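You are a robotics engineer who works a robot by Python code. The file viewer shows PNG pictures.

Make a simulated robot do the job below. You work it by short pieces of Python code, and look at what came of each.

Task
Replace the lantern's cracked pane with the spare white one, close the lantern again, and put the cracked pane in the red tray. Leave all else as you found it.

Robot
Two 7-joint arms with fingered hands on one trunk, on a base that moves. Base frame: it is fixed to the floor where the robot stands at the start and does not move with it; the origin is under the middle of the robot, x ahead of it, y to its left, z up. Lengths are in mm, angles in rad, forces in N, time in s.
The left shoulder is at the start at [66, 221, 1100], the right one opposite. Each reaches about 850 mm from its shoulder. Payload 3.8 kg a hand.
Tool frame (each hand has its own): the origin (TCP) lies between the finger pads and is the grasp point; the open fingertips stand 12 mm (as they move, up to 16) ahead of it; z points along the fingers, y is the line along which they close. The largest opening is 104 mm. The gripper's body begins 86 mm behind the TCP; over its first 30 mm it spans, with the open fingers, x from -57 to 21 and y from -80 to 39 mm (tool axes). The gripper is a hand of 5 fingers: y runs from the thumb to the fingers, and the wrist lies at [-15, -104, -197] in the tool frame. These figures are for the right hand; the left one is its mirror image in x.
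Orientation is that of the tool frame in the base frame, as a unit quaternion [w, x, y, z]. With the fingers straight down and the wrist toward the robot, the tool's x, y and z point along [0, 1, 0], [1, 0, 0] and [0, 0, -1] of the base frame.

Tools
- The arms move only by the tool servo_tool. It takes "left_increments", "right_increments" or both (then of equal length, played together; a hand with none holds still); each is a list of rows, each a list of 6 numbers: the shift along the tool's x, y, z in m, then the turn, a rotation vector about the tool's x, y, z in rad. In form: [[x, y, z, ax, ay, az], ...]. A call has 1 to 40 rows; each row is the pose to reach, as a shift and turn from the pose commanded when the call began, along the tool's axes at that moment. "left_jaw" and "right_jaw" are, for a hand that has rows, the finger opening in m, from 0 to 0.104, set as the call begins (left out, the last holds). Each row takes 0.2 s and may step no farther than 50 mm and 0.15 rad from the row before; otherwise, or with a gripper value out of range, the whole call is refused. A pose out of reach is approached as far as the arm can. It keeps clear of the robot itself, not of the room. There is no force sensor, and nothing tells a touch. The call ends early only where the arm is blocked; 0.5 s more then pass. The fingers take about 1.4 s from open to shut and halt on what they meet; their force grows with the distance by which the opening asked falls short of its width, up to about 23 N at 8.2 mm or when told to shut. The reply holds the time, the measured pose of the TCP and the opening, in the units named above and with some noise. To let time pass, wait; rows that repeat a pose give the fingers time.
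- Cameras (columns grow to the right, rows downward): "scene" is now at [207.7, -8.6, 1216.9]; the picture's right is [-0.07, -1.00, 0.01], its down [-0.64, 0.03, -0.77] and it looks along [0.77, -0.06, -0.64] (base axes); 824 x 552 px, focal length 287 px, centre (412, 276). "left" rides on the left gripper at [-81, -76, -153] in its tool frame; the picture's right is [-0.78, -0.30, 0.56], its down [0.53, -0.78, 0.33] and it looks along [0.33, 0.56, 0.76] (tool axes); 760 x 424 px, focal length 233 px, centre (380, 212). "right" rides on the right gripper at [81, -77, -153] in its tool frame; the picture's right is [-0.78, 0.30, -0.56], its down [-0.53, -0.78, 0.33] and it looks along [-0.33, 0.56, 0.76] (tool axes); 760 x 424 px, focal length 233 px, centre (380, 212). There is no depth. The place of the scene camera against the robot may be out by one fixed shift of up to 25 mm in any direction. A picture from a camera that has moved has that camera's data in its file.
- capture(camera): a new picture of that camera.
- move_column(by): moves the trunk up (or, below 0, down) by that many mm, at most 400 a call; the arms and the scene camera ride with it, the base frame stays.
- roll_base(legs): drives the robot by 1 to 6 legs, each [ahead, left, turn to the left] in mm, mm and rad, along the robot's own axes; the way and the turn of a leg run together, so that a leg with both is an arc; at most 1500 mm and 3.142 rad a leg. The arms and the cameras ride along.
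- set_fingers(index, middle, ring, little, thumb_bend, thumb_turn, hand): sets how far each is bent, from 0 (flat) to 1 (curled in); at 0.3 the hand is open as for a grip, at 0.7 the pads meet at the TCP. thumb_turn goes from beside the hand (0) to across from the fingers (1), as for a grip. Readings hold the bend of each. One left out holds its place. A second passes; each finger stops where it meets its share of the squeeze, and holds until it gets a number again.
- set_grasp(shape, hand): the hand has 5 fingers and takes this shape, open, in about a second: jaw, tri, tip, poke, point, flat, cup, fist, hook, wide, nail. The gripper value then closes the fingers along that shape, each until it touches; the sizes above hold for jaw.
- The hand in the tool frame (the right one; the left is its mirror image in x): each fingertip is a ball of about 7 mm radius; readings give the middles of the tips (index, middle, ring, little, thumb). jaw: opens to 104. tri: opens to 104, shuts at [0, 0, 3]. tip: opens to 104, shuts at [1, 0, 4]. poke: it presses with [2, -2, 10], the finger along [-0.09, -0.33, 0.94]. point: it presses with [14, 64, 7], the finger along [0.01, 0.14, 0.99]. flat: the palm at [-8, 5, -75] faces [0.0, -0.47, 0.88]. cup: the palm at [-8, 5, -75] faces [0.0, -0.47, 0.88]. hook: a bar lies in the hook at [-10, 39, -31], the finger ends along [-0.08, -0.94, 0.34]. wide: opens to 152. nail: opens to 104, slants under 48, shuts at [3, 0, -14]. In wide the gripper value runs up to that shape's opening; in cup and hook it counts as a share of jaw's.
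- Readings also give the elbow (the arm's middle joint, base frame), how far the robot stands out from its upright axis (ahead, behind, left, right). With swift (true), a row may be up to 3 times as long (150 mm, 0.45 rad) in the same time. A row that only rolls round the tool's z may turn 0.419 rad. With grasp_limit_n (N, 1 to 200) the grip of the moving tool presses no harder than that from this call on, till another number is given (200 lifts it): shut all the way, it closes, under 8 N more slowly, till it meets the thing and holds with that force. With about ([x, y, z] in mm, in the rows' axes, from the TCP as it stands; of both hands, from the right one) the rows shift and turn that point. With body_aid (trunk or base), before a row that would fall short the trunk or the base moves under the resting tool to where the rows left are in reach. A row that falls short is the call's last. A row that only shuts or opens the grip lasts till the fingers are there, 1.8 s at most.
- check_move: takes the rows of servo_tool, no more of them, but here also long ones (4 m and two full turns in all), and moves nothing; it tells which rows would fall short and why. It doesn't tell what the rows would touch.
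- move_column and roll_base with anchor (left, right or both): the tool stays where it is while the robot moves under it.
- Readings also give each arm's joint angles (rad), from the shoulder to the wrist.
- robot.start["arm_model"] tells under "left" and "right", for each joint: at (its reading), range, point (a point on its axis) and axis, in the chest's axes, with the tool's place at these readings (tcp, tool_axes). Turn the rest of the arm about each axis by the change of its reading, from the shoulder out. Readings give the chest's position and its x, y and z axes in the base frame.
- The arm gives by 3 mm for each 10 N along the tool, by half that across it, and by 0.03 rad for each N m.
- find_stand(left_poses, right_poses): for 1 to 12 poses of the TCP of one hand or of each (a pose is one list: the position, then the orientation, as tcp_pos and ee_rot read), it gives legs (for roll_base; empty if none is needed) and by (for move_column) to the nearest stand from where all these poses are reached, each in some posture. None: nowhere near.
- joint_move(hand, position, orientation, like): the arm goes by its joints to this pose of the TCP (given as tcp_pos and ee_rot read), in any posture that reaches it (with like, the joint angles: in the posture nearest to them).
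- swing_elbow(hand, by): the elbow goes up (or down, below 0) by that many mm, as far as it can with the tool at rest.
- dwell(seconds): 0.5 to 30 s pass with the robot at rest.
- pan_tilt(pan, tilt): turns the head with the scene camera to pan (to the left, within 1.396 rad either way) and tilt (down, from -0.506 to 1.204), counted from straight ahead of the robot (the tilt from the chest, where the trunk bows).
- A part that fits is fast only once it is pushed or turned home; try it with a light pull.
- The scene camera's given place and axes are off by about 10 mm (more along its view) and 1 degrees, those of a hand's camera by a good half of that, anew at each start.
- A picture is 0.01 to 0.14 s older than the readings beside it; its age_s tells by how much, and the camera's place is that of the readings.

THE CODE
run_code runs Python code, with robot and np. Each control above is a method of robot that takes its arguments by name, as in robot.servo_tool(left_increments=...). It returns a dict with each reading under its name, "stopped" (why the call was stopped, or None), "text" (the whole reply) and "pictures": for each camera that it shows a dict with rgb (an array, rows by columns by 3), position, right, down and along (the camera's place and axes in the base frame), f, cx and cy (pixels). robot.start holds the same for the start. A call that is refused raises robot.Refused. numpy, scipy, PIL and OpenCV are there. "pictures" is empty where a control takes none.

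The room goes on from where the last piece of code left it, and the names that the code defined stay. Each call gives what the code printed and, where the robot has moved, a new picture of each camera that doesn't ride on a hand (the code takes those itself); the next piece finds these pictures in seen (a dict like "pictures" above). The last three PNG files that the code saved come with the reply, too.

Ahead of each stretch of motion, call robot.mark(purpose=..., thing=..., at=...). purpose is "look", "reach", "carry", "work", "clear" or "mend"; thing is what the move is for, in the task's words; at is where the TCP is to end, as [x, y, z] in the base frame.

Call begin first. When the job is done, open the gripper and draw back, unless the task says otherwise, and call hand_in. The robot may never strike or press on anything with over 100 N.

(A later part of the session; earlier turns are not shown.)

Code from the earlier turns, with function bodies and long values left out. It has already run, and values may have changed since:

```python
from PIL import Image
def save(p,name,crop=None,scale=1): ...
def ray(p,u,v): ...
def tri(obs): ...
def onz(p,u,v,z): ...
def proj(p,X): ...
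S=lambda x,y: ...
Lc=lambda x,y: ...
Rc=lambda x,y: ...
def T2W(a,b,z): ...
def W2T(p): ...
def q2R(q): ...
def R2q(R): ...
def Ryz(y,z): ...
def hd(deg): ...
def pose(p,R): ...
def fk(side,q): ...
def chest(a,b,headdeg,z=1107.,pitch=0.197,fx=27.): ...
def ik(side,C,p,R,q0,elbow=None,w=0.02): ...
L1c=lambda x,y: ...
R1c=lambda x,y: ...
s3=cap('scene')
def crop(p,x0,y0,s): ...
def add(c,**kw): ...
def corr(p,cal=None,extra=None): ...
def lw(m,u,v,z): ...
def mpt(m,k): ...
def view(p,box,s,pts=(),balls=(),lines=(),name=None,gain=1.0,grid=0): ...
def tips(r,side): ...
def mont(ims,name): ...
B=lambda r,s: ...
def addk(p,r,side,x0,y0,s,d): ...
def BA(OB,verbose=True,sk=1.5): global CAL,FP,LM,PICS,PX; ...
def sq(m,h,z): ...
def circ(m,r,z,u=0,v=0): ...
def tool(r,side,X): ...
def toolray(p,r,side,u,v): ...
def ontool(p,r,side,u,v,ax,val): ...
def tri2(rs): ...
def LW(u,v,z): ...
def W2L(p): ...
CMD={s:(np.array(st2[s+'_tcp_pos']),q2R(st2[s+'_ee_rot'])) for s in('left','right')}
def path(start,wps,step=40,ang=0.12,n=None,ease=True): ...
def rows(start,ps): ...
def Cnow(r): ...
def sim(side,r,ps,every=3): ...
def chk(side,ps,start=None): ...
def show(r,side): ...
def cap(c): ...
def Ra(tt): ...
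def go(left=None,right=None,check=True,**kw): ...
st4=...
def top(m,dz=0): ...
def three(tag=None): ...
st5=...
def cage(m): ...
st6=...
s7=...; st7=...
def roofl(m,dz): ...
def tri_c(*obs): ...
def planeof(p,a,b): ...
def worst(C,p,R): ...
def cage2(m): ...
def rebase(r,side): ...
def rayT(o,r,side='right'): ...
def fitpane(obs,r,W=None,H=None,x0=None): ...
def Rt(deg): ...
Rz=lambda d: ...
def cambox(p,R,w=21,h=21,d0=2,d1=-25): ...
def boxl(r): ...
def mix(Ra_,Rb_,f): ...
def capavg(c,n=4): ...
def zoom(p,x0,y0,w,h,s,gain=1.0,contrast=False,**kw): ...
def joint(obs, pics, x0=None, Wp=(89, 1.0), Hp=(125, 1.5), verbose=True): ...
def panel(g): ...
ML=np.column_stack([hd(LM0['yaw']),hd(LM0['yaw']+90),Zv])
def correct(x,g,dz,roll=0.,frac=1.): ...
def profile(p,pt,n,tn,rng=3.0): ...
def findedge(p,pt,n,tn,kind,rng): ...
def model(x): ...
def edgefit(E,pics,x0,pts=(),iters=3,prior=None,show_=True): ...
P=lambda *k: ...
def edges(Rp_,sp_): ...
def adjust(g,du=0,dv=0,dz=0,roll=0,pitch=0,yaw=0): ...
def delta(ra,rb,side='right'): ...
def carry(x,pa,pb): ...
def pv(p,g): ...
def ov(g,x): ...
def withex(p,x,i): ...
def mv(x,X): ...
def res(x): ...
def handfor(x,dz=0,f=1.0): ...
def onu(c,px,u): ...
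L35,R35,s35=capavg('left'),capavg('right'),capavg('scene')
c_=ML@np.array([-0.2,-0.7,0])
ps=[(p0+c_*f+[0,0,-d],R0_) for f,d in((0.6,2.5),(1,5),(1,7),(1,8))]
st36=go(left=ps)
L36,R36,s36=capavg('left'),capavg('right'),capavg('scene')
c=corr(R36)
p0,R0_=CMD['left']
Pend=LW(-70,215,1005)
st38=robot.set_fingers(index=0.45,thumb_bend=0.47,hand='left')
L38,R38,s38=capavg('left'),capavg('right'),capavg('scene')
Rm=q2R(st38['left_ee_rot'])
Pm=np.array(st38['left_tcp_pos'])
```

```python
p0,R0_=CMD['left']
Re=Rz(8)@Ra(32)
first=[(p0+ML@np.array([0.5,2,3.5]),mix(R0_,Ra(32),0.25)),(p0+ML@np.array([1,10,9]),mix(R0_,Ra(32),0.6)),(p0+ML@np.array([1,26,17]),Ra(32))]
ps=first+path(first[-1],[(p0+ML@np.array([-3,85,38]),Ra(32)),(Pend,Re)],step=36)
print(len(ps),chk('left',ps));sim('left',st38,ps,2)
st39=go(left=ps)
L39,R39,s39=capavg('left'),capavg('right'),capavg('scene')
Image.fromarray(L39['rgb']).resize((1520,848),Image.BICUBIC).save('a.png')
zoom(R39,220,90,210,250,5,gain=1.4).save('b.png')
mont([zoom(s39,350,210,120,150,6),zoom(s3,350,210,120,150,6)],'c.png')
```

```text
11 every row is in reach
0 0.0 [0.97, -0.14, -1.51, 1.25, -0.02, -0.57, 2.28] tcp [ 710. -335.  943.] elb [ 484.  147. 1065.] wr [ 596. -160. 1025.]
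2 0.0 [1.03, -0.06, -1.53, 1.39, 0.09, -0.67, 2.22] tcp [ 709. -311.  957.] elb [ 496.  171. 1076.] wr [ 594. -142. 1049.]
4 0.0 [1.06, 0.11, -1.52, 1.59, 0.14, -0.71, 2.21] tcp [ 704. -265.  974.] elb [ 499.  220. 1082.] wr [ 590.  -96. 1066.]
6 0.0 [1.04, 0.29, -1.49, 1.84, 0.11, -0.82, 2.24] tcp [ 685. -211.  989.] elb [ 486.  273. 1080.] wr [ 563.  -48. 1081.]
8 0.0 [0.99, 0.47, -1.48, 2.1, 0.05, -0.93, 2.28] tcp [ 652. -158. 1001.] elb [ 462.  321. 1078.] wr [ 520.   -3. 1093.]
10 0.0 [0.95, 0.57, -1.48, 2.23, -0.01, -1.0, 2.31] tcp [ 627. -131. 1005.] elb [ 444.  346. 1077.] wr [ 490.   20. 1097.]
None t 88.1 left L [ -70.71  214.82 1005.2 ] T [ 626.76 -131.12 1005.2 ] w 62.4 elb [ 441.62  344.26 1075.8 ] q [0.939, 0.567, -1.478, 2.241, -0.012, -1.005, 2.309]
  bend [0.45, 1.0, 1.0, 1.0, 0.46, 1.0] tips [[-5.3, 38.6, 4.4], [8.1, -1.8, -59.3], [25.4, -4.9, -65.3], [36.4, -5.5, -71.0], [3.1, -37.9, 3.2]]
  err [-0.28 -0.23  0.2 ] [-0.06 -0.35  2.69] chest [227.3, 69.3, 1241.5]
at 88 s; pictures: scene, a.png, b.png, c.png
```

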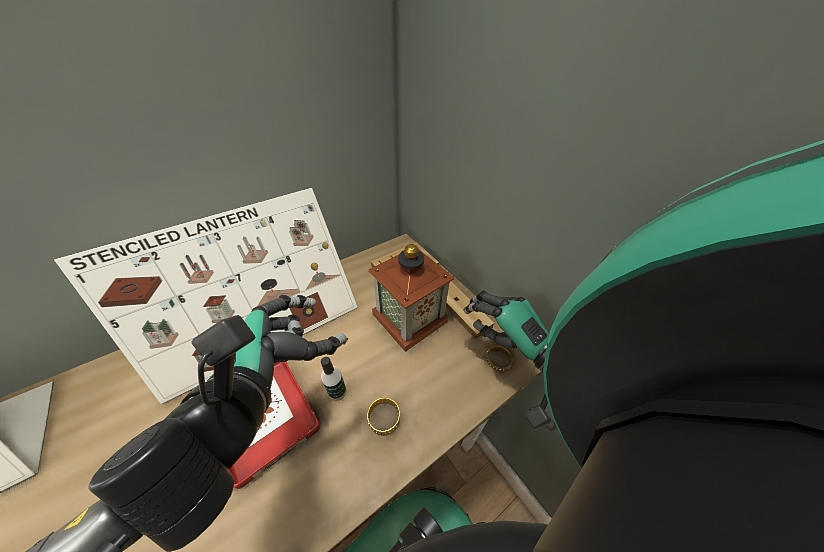

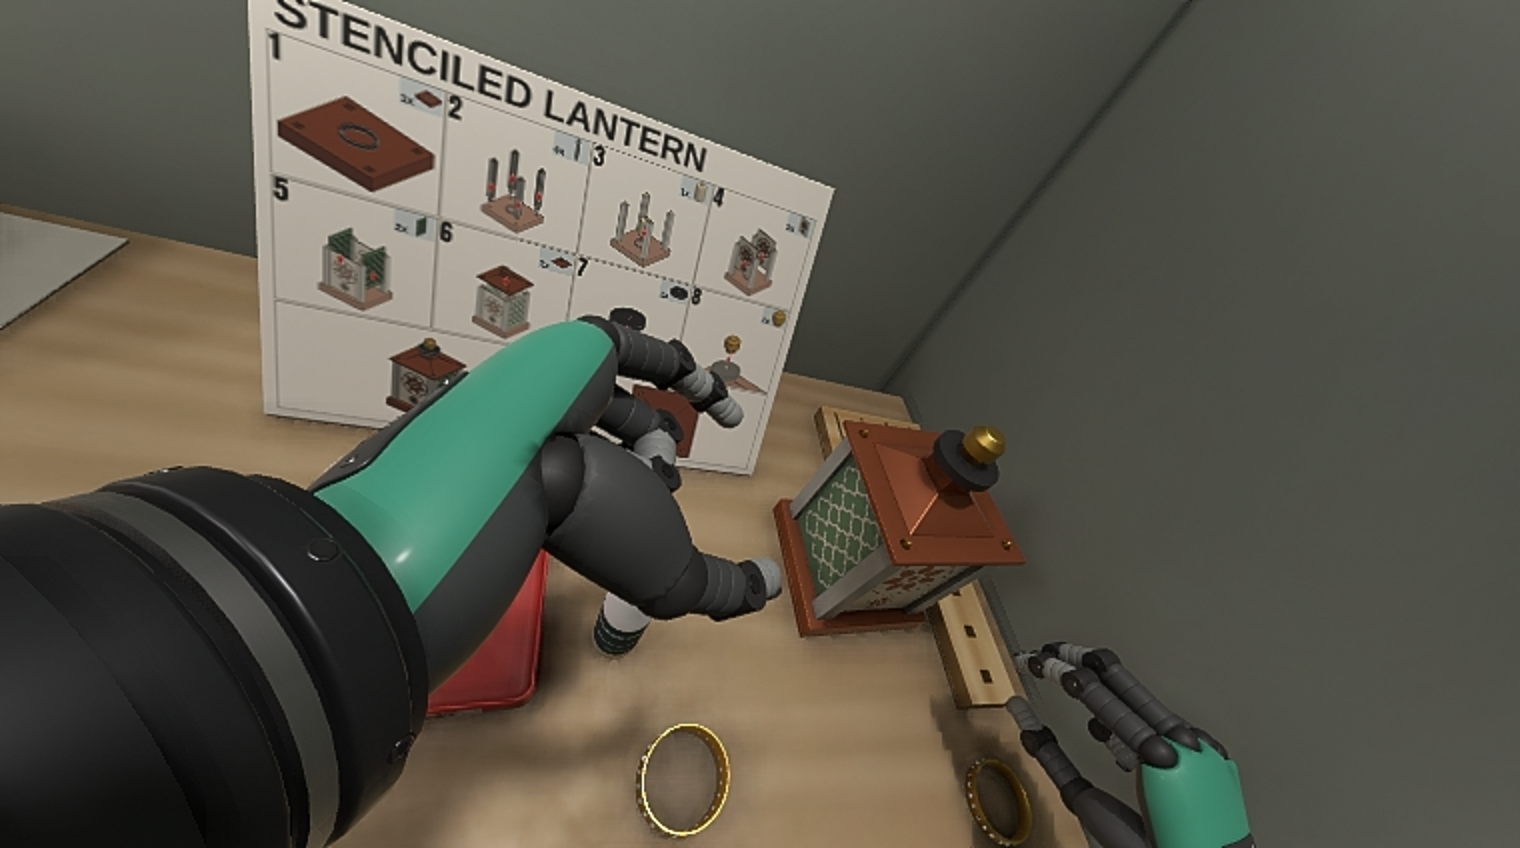

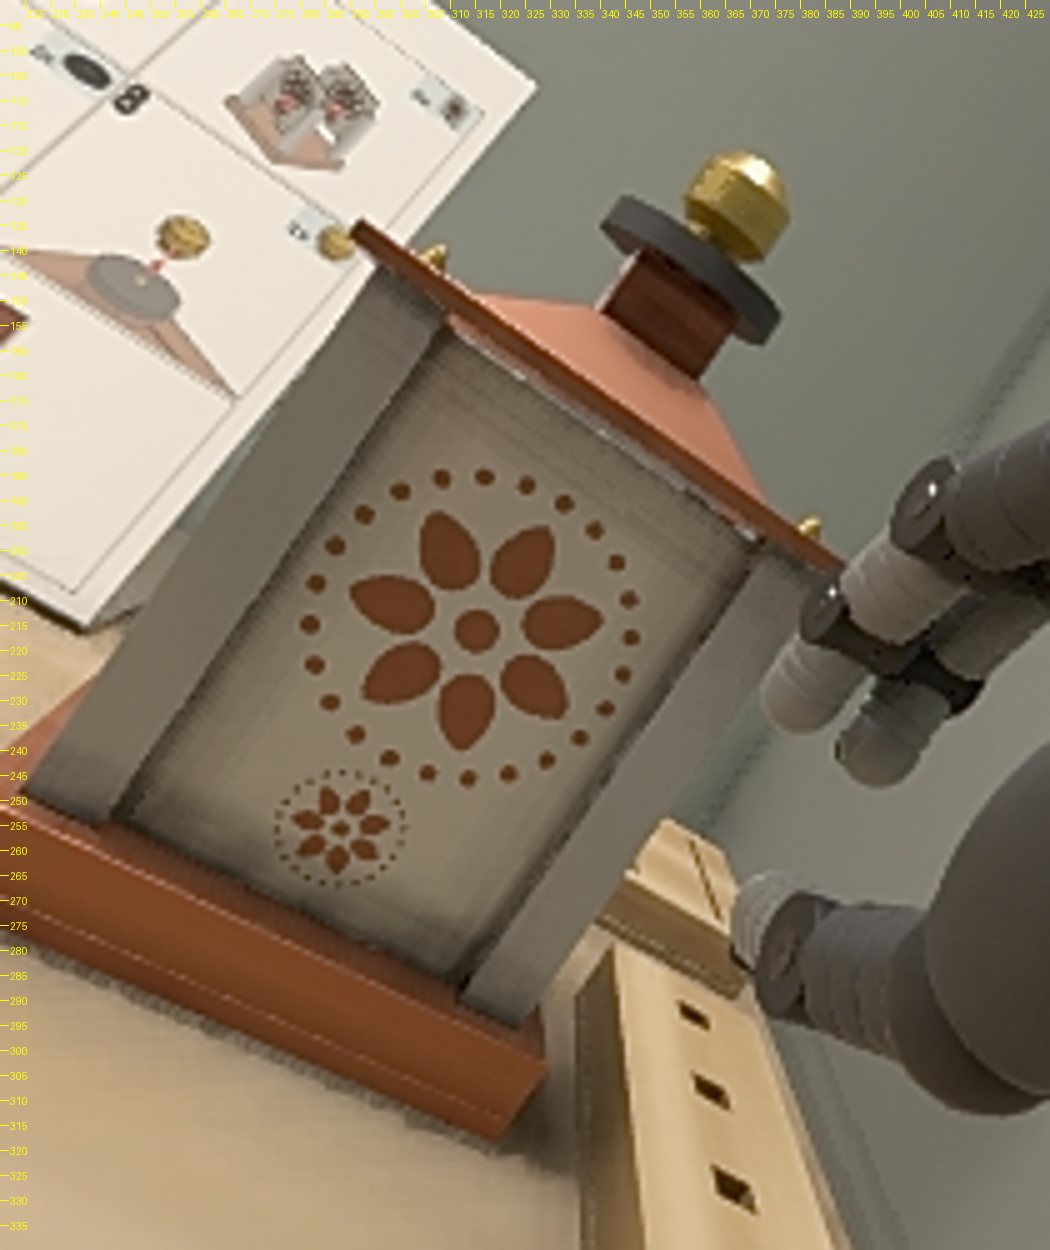

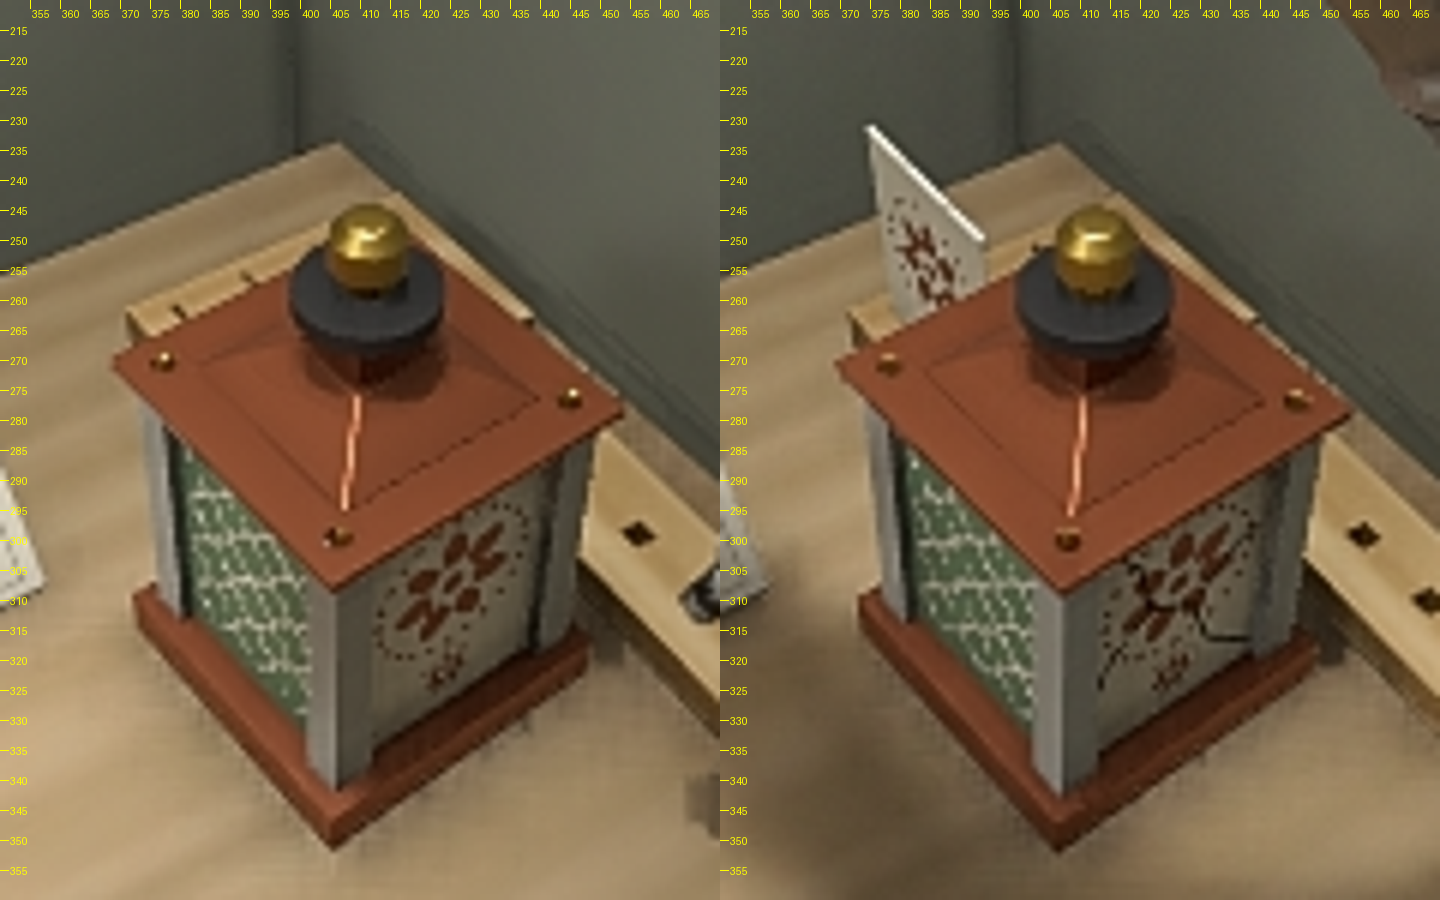

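```python
sE=capavg('scene');RE=capavg('right');LE=capavg('left')
mont([view(sE,(0,170,570,520),1.6),view(s3,(0,170,570,520),1.6)],'a.png')
Image.fromarray(RE['rgb']).resize((1520,848),Image.BICUBIC).save('b.png')
mont([zoom(LE,380,195,145,135,6,gain=1.3),zoom(sE,195,345,135,150,5)],'c.png')
Rm=q2R(st39['right_ee_rot']);Pm=np.array(st39['right_tcp_pos'])
print([W2L(Pm+Rm@np.array(t)).round(0) for t in st39['right_fingertips']],st39['right_width'])
```

```text
[array([-133.,  -38.,  891.]), array([-133.,  -55.,  891.]), array([-194.,  -71.,  906.]), array([-202.,  -80.,  910.]), array([-156.,  -45.,  862.])] 24.5
at 88 s; pictures: a.png, b.png, c.png
```

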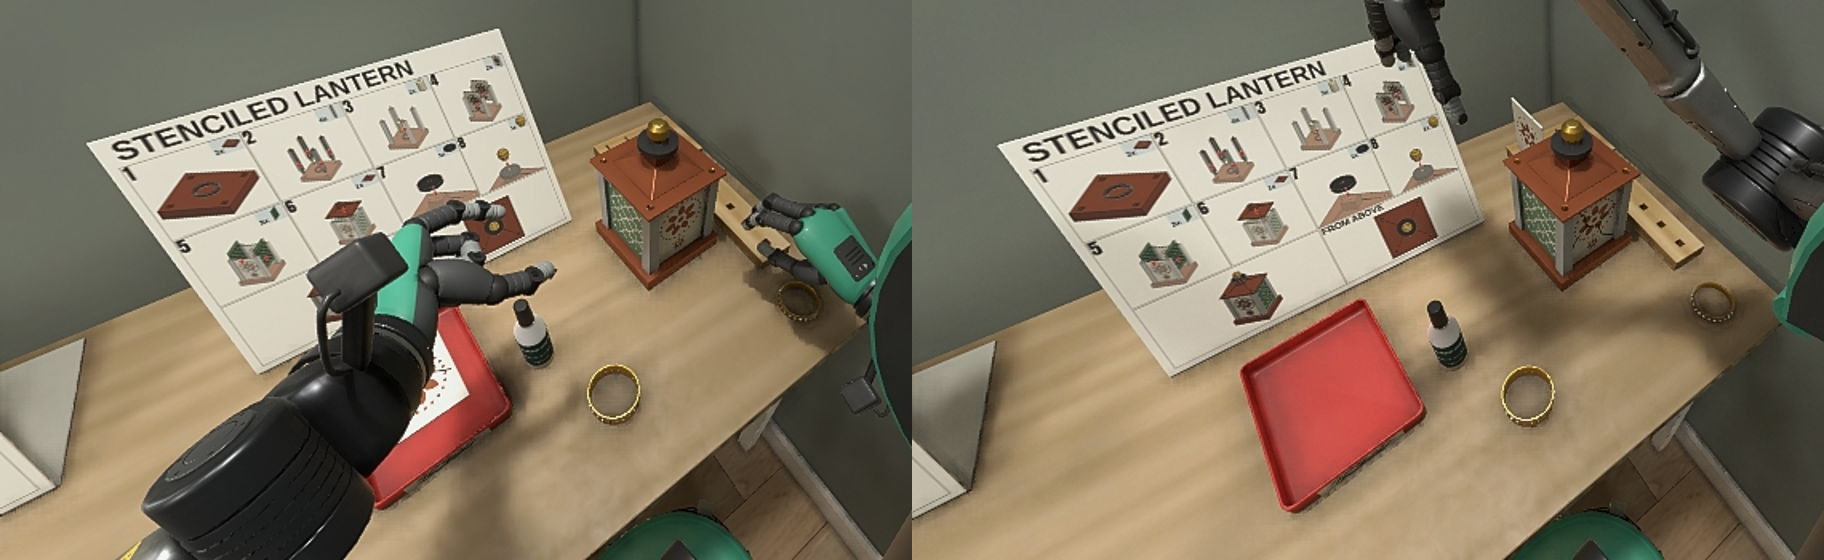

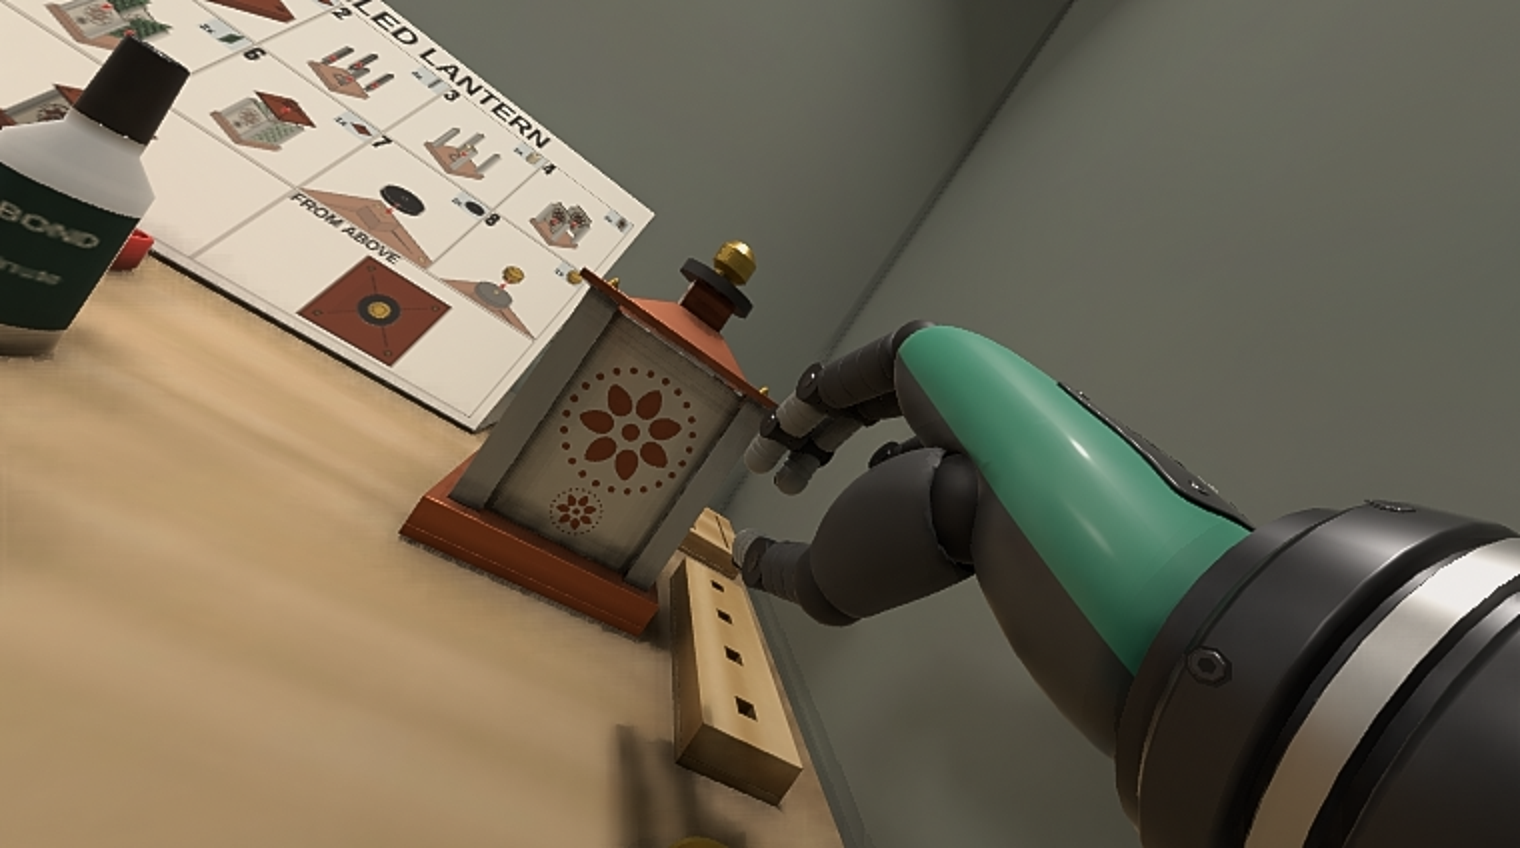

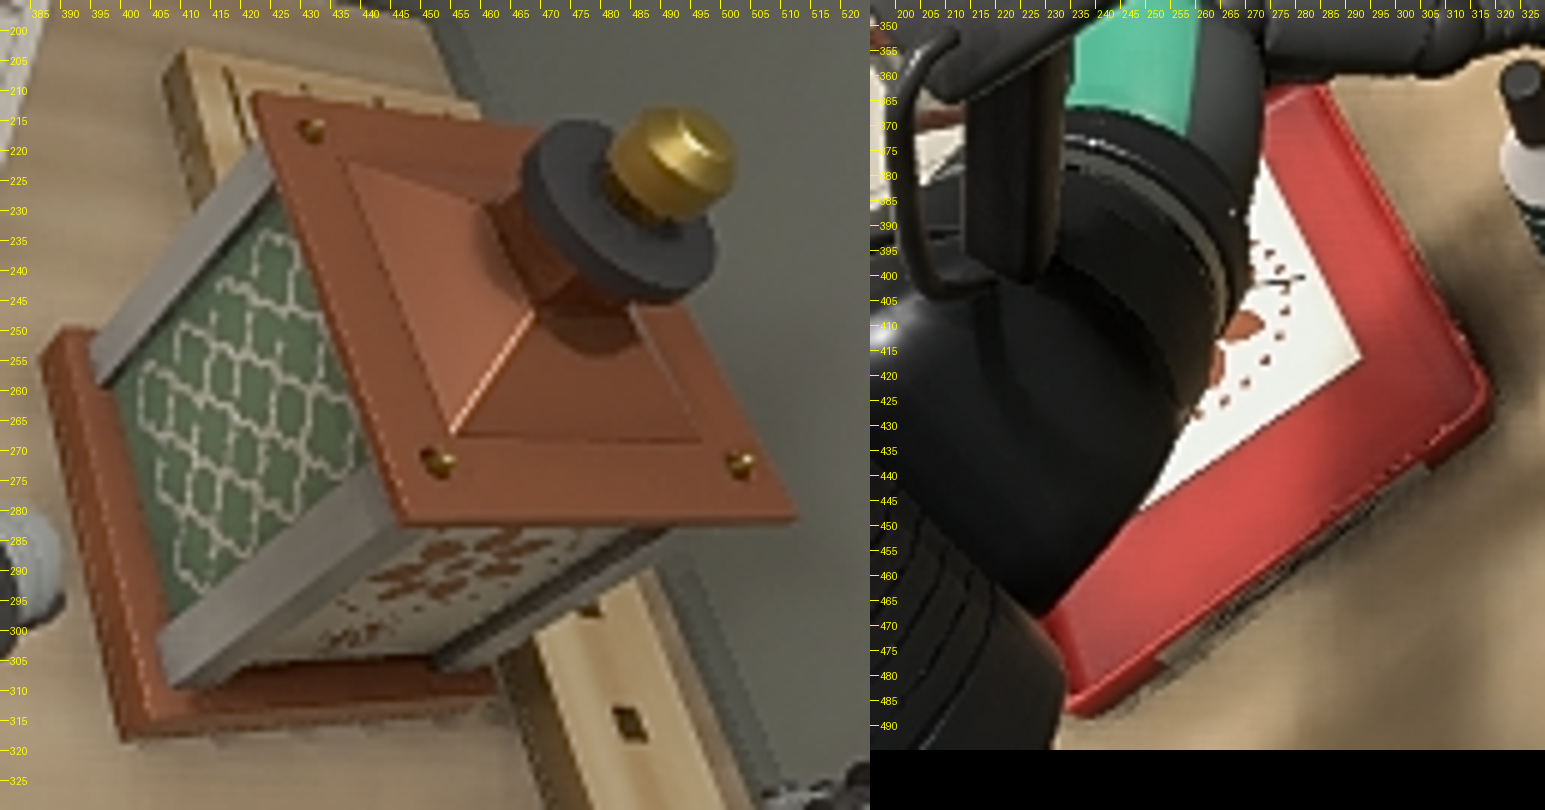

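Request:
hand_in()

```text
Handed in.
```

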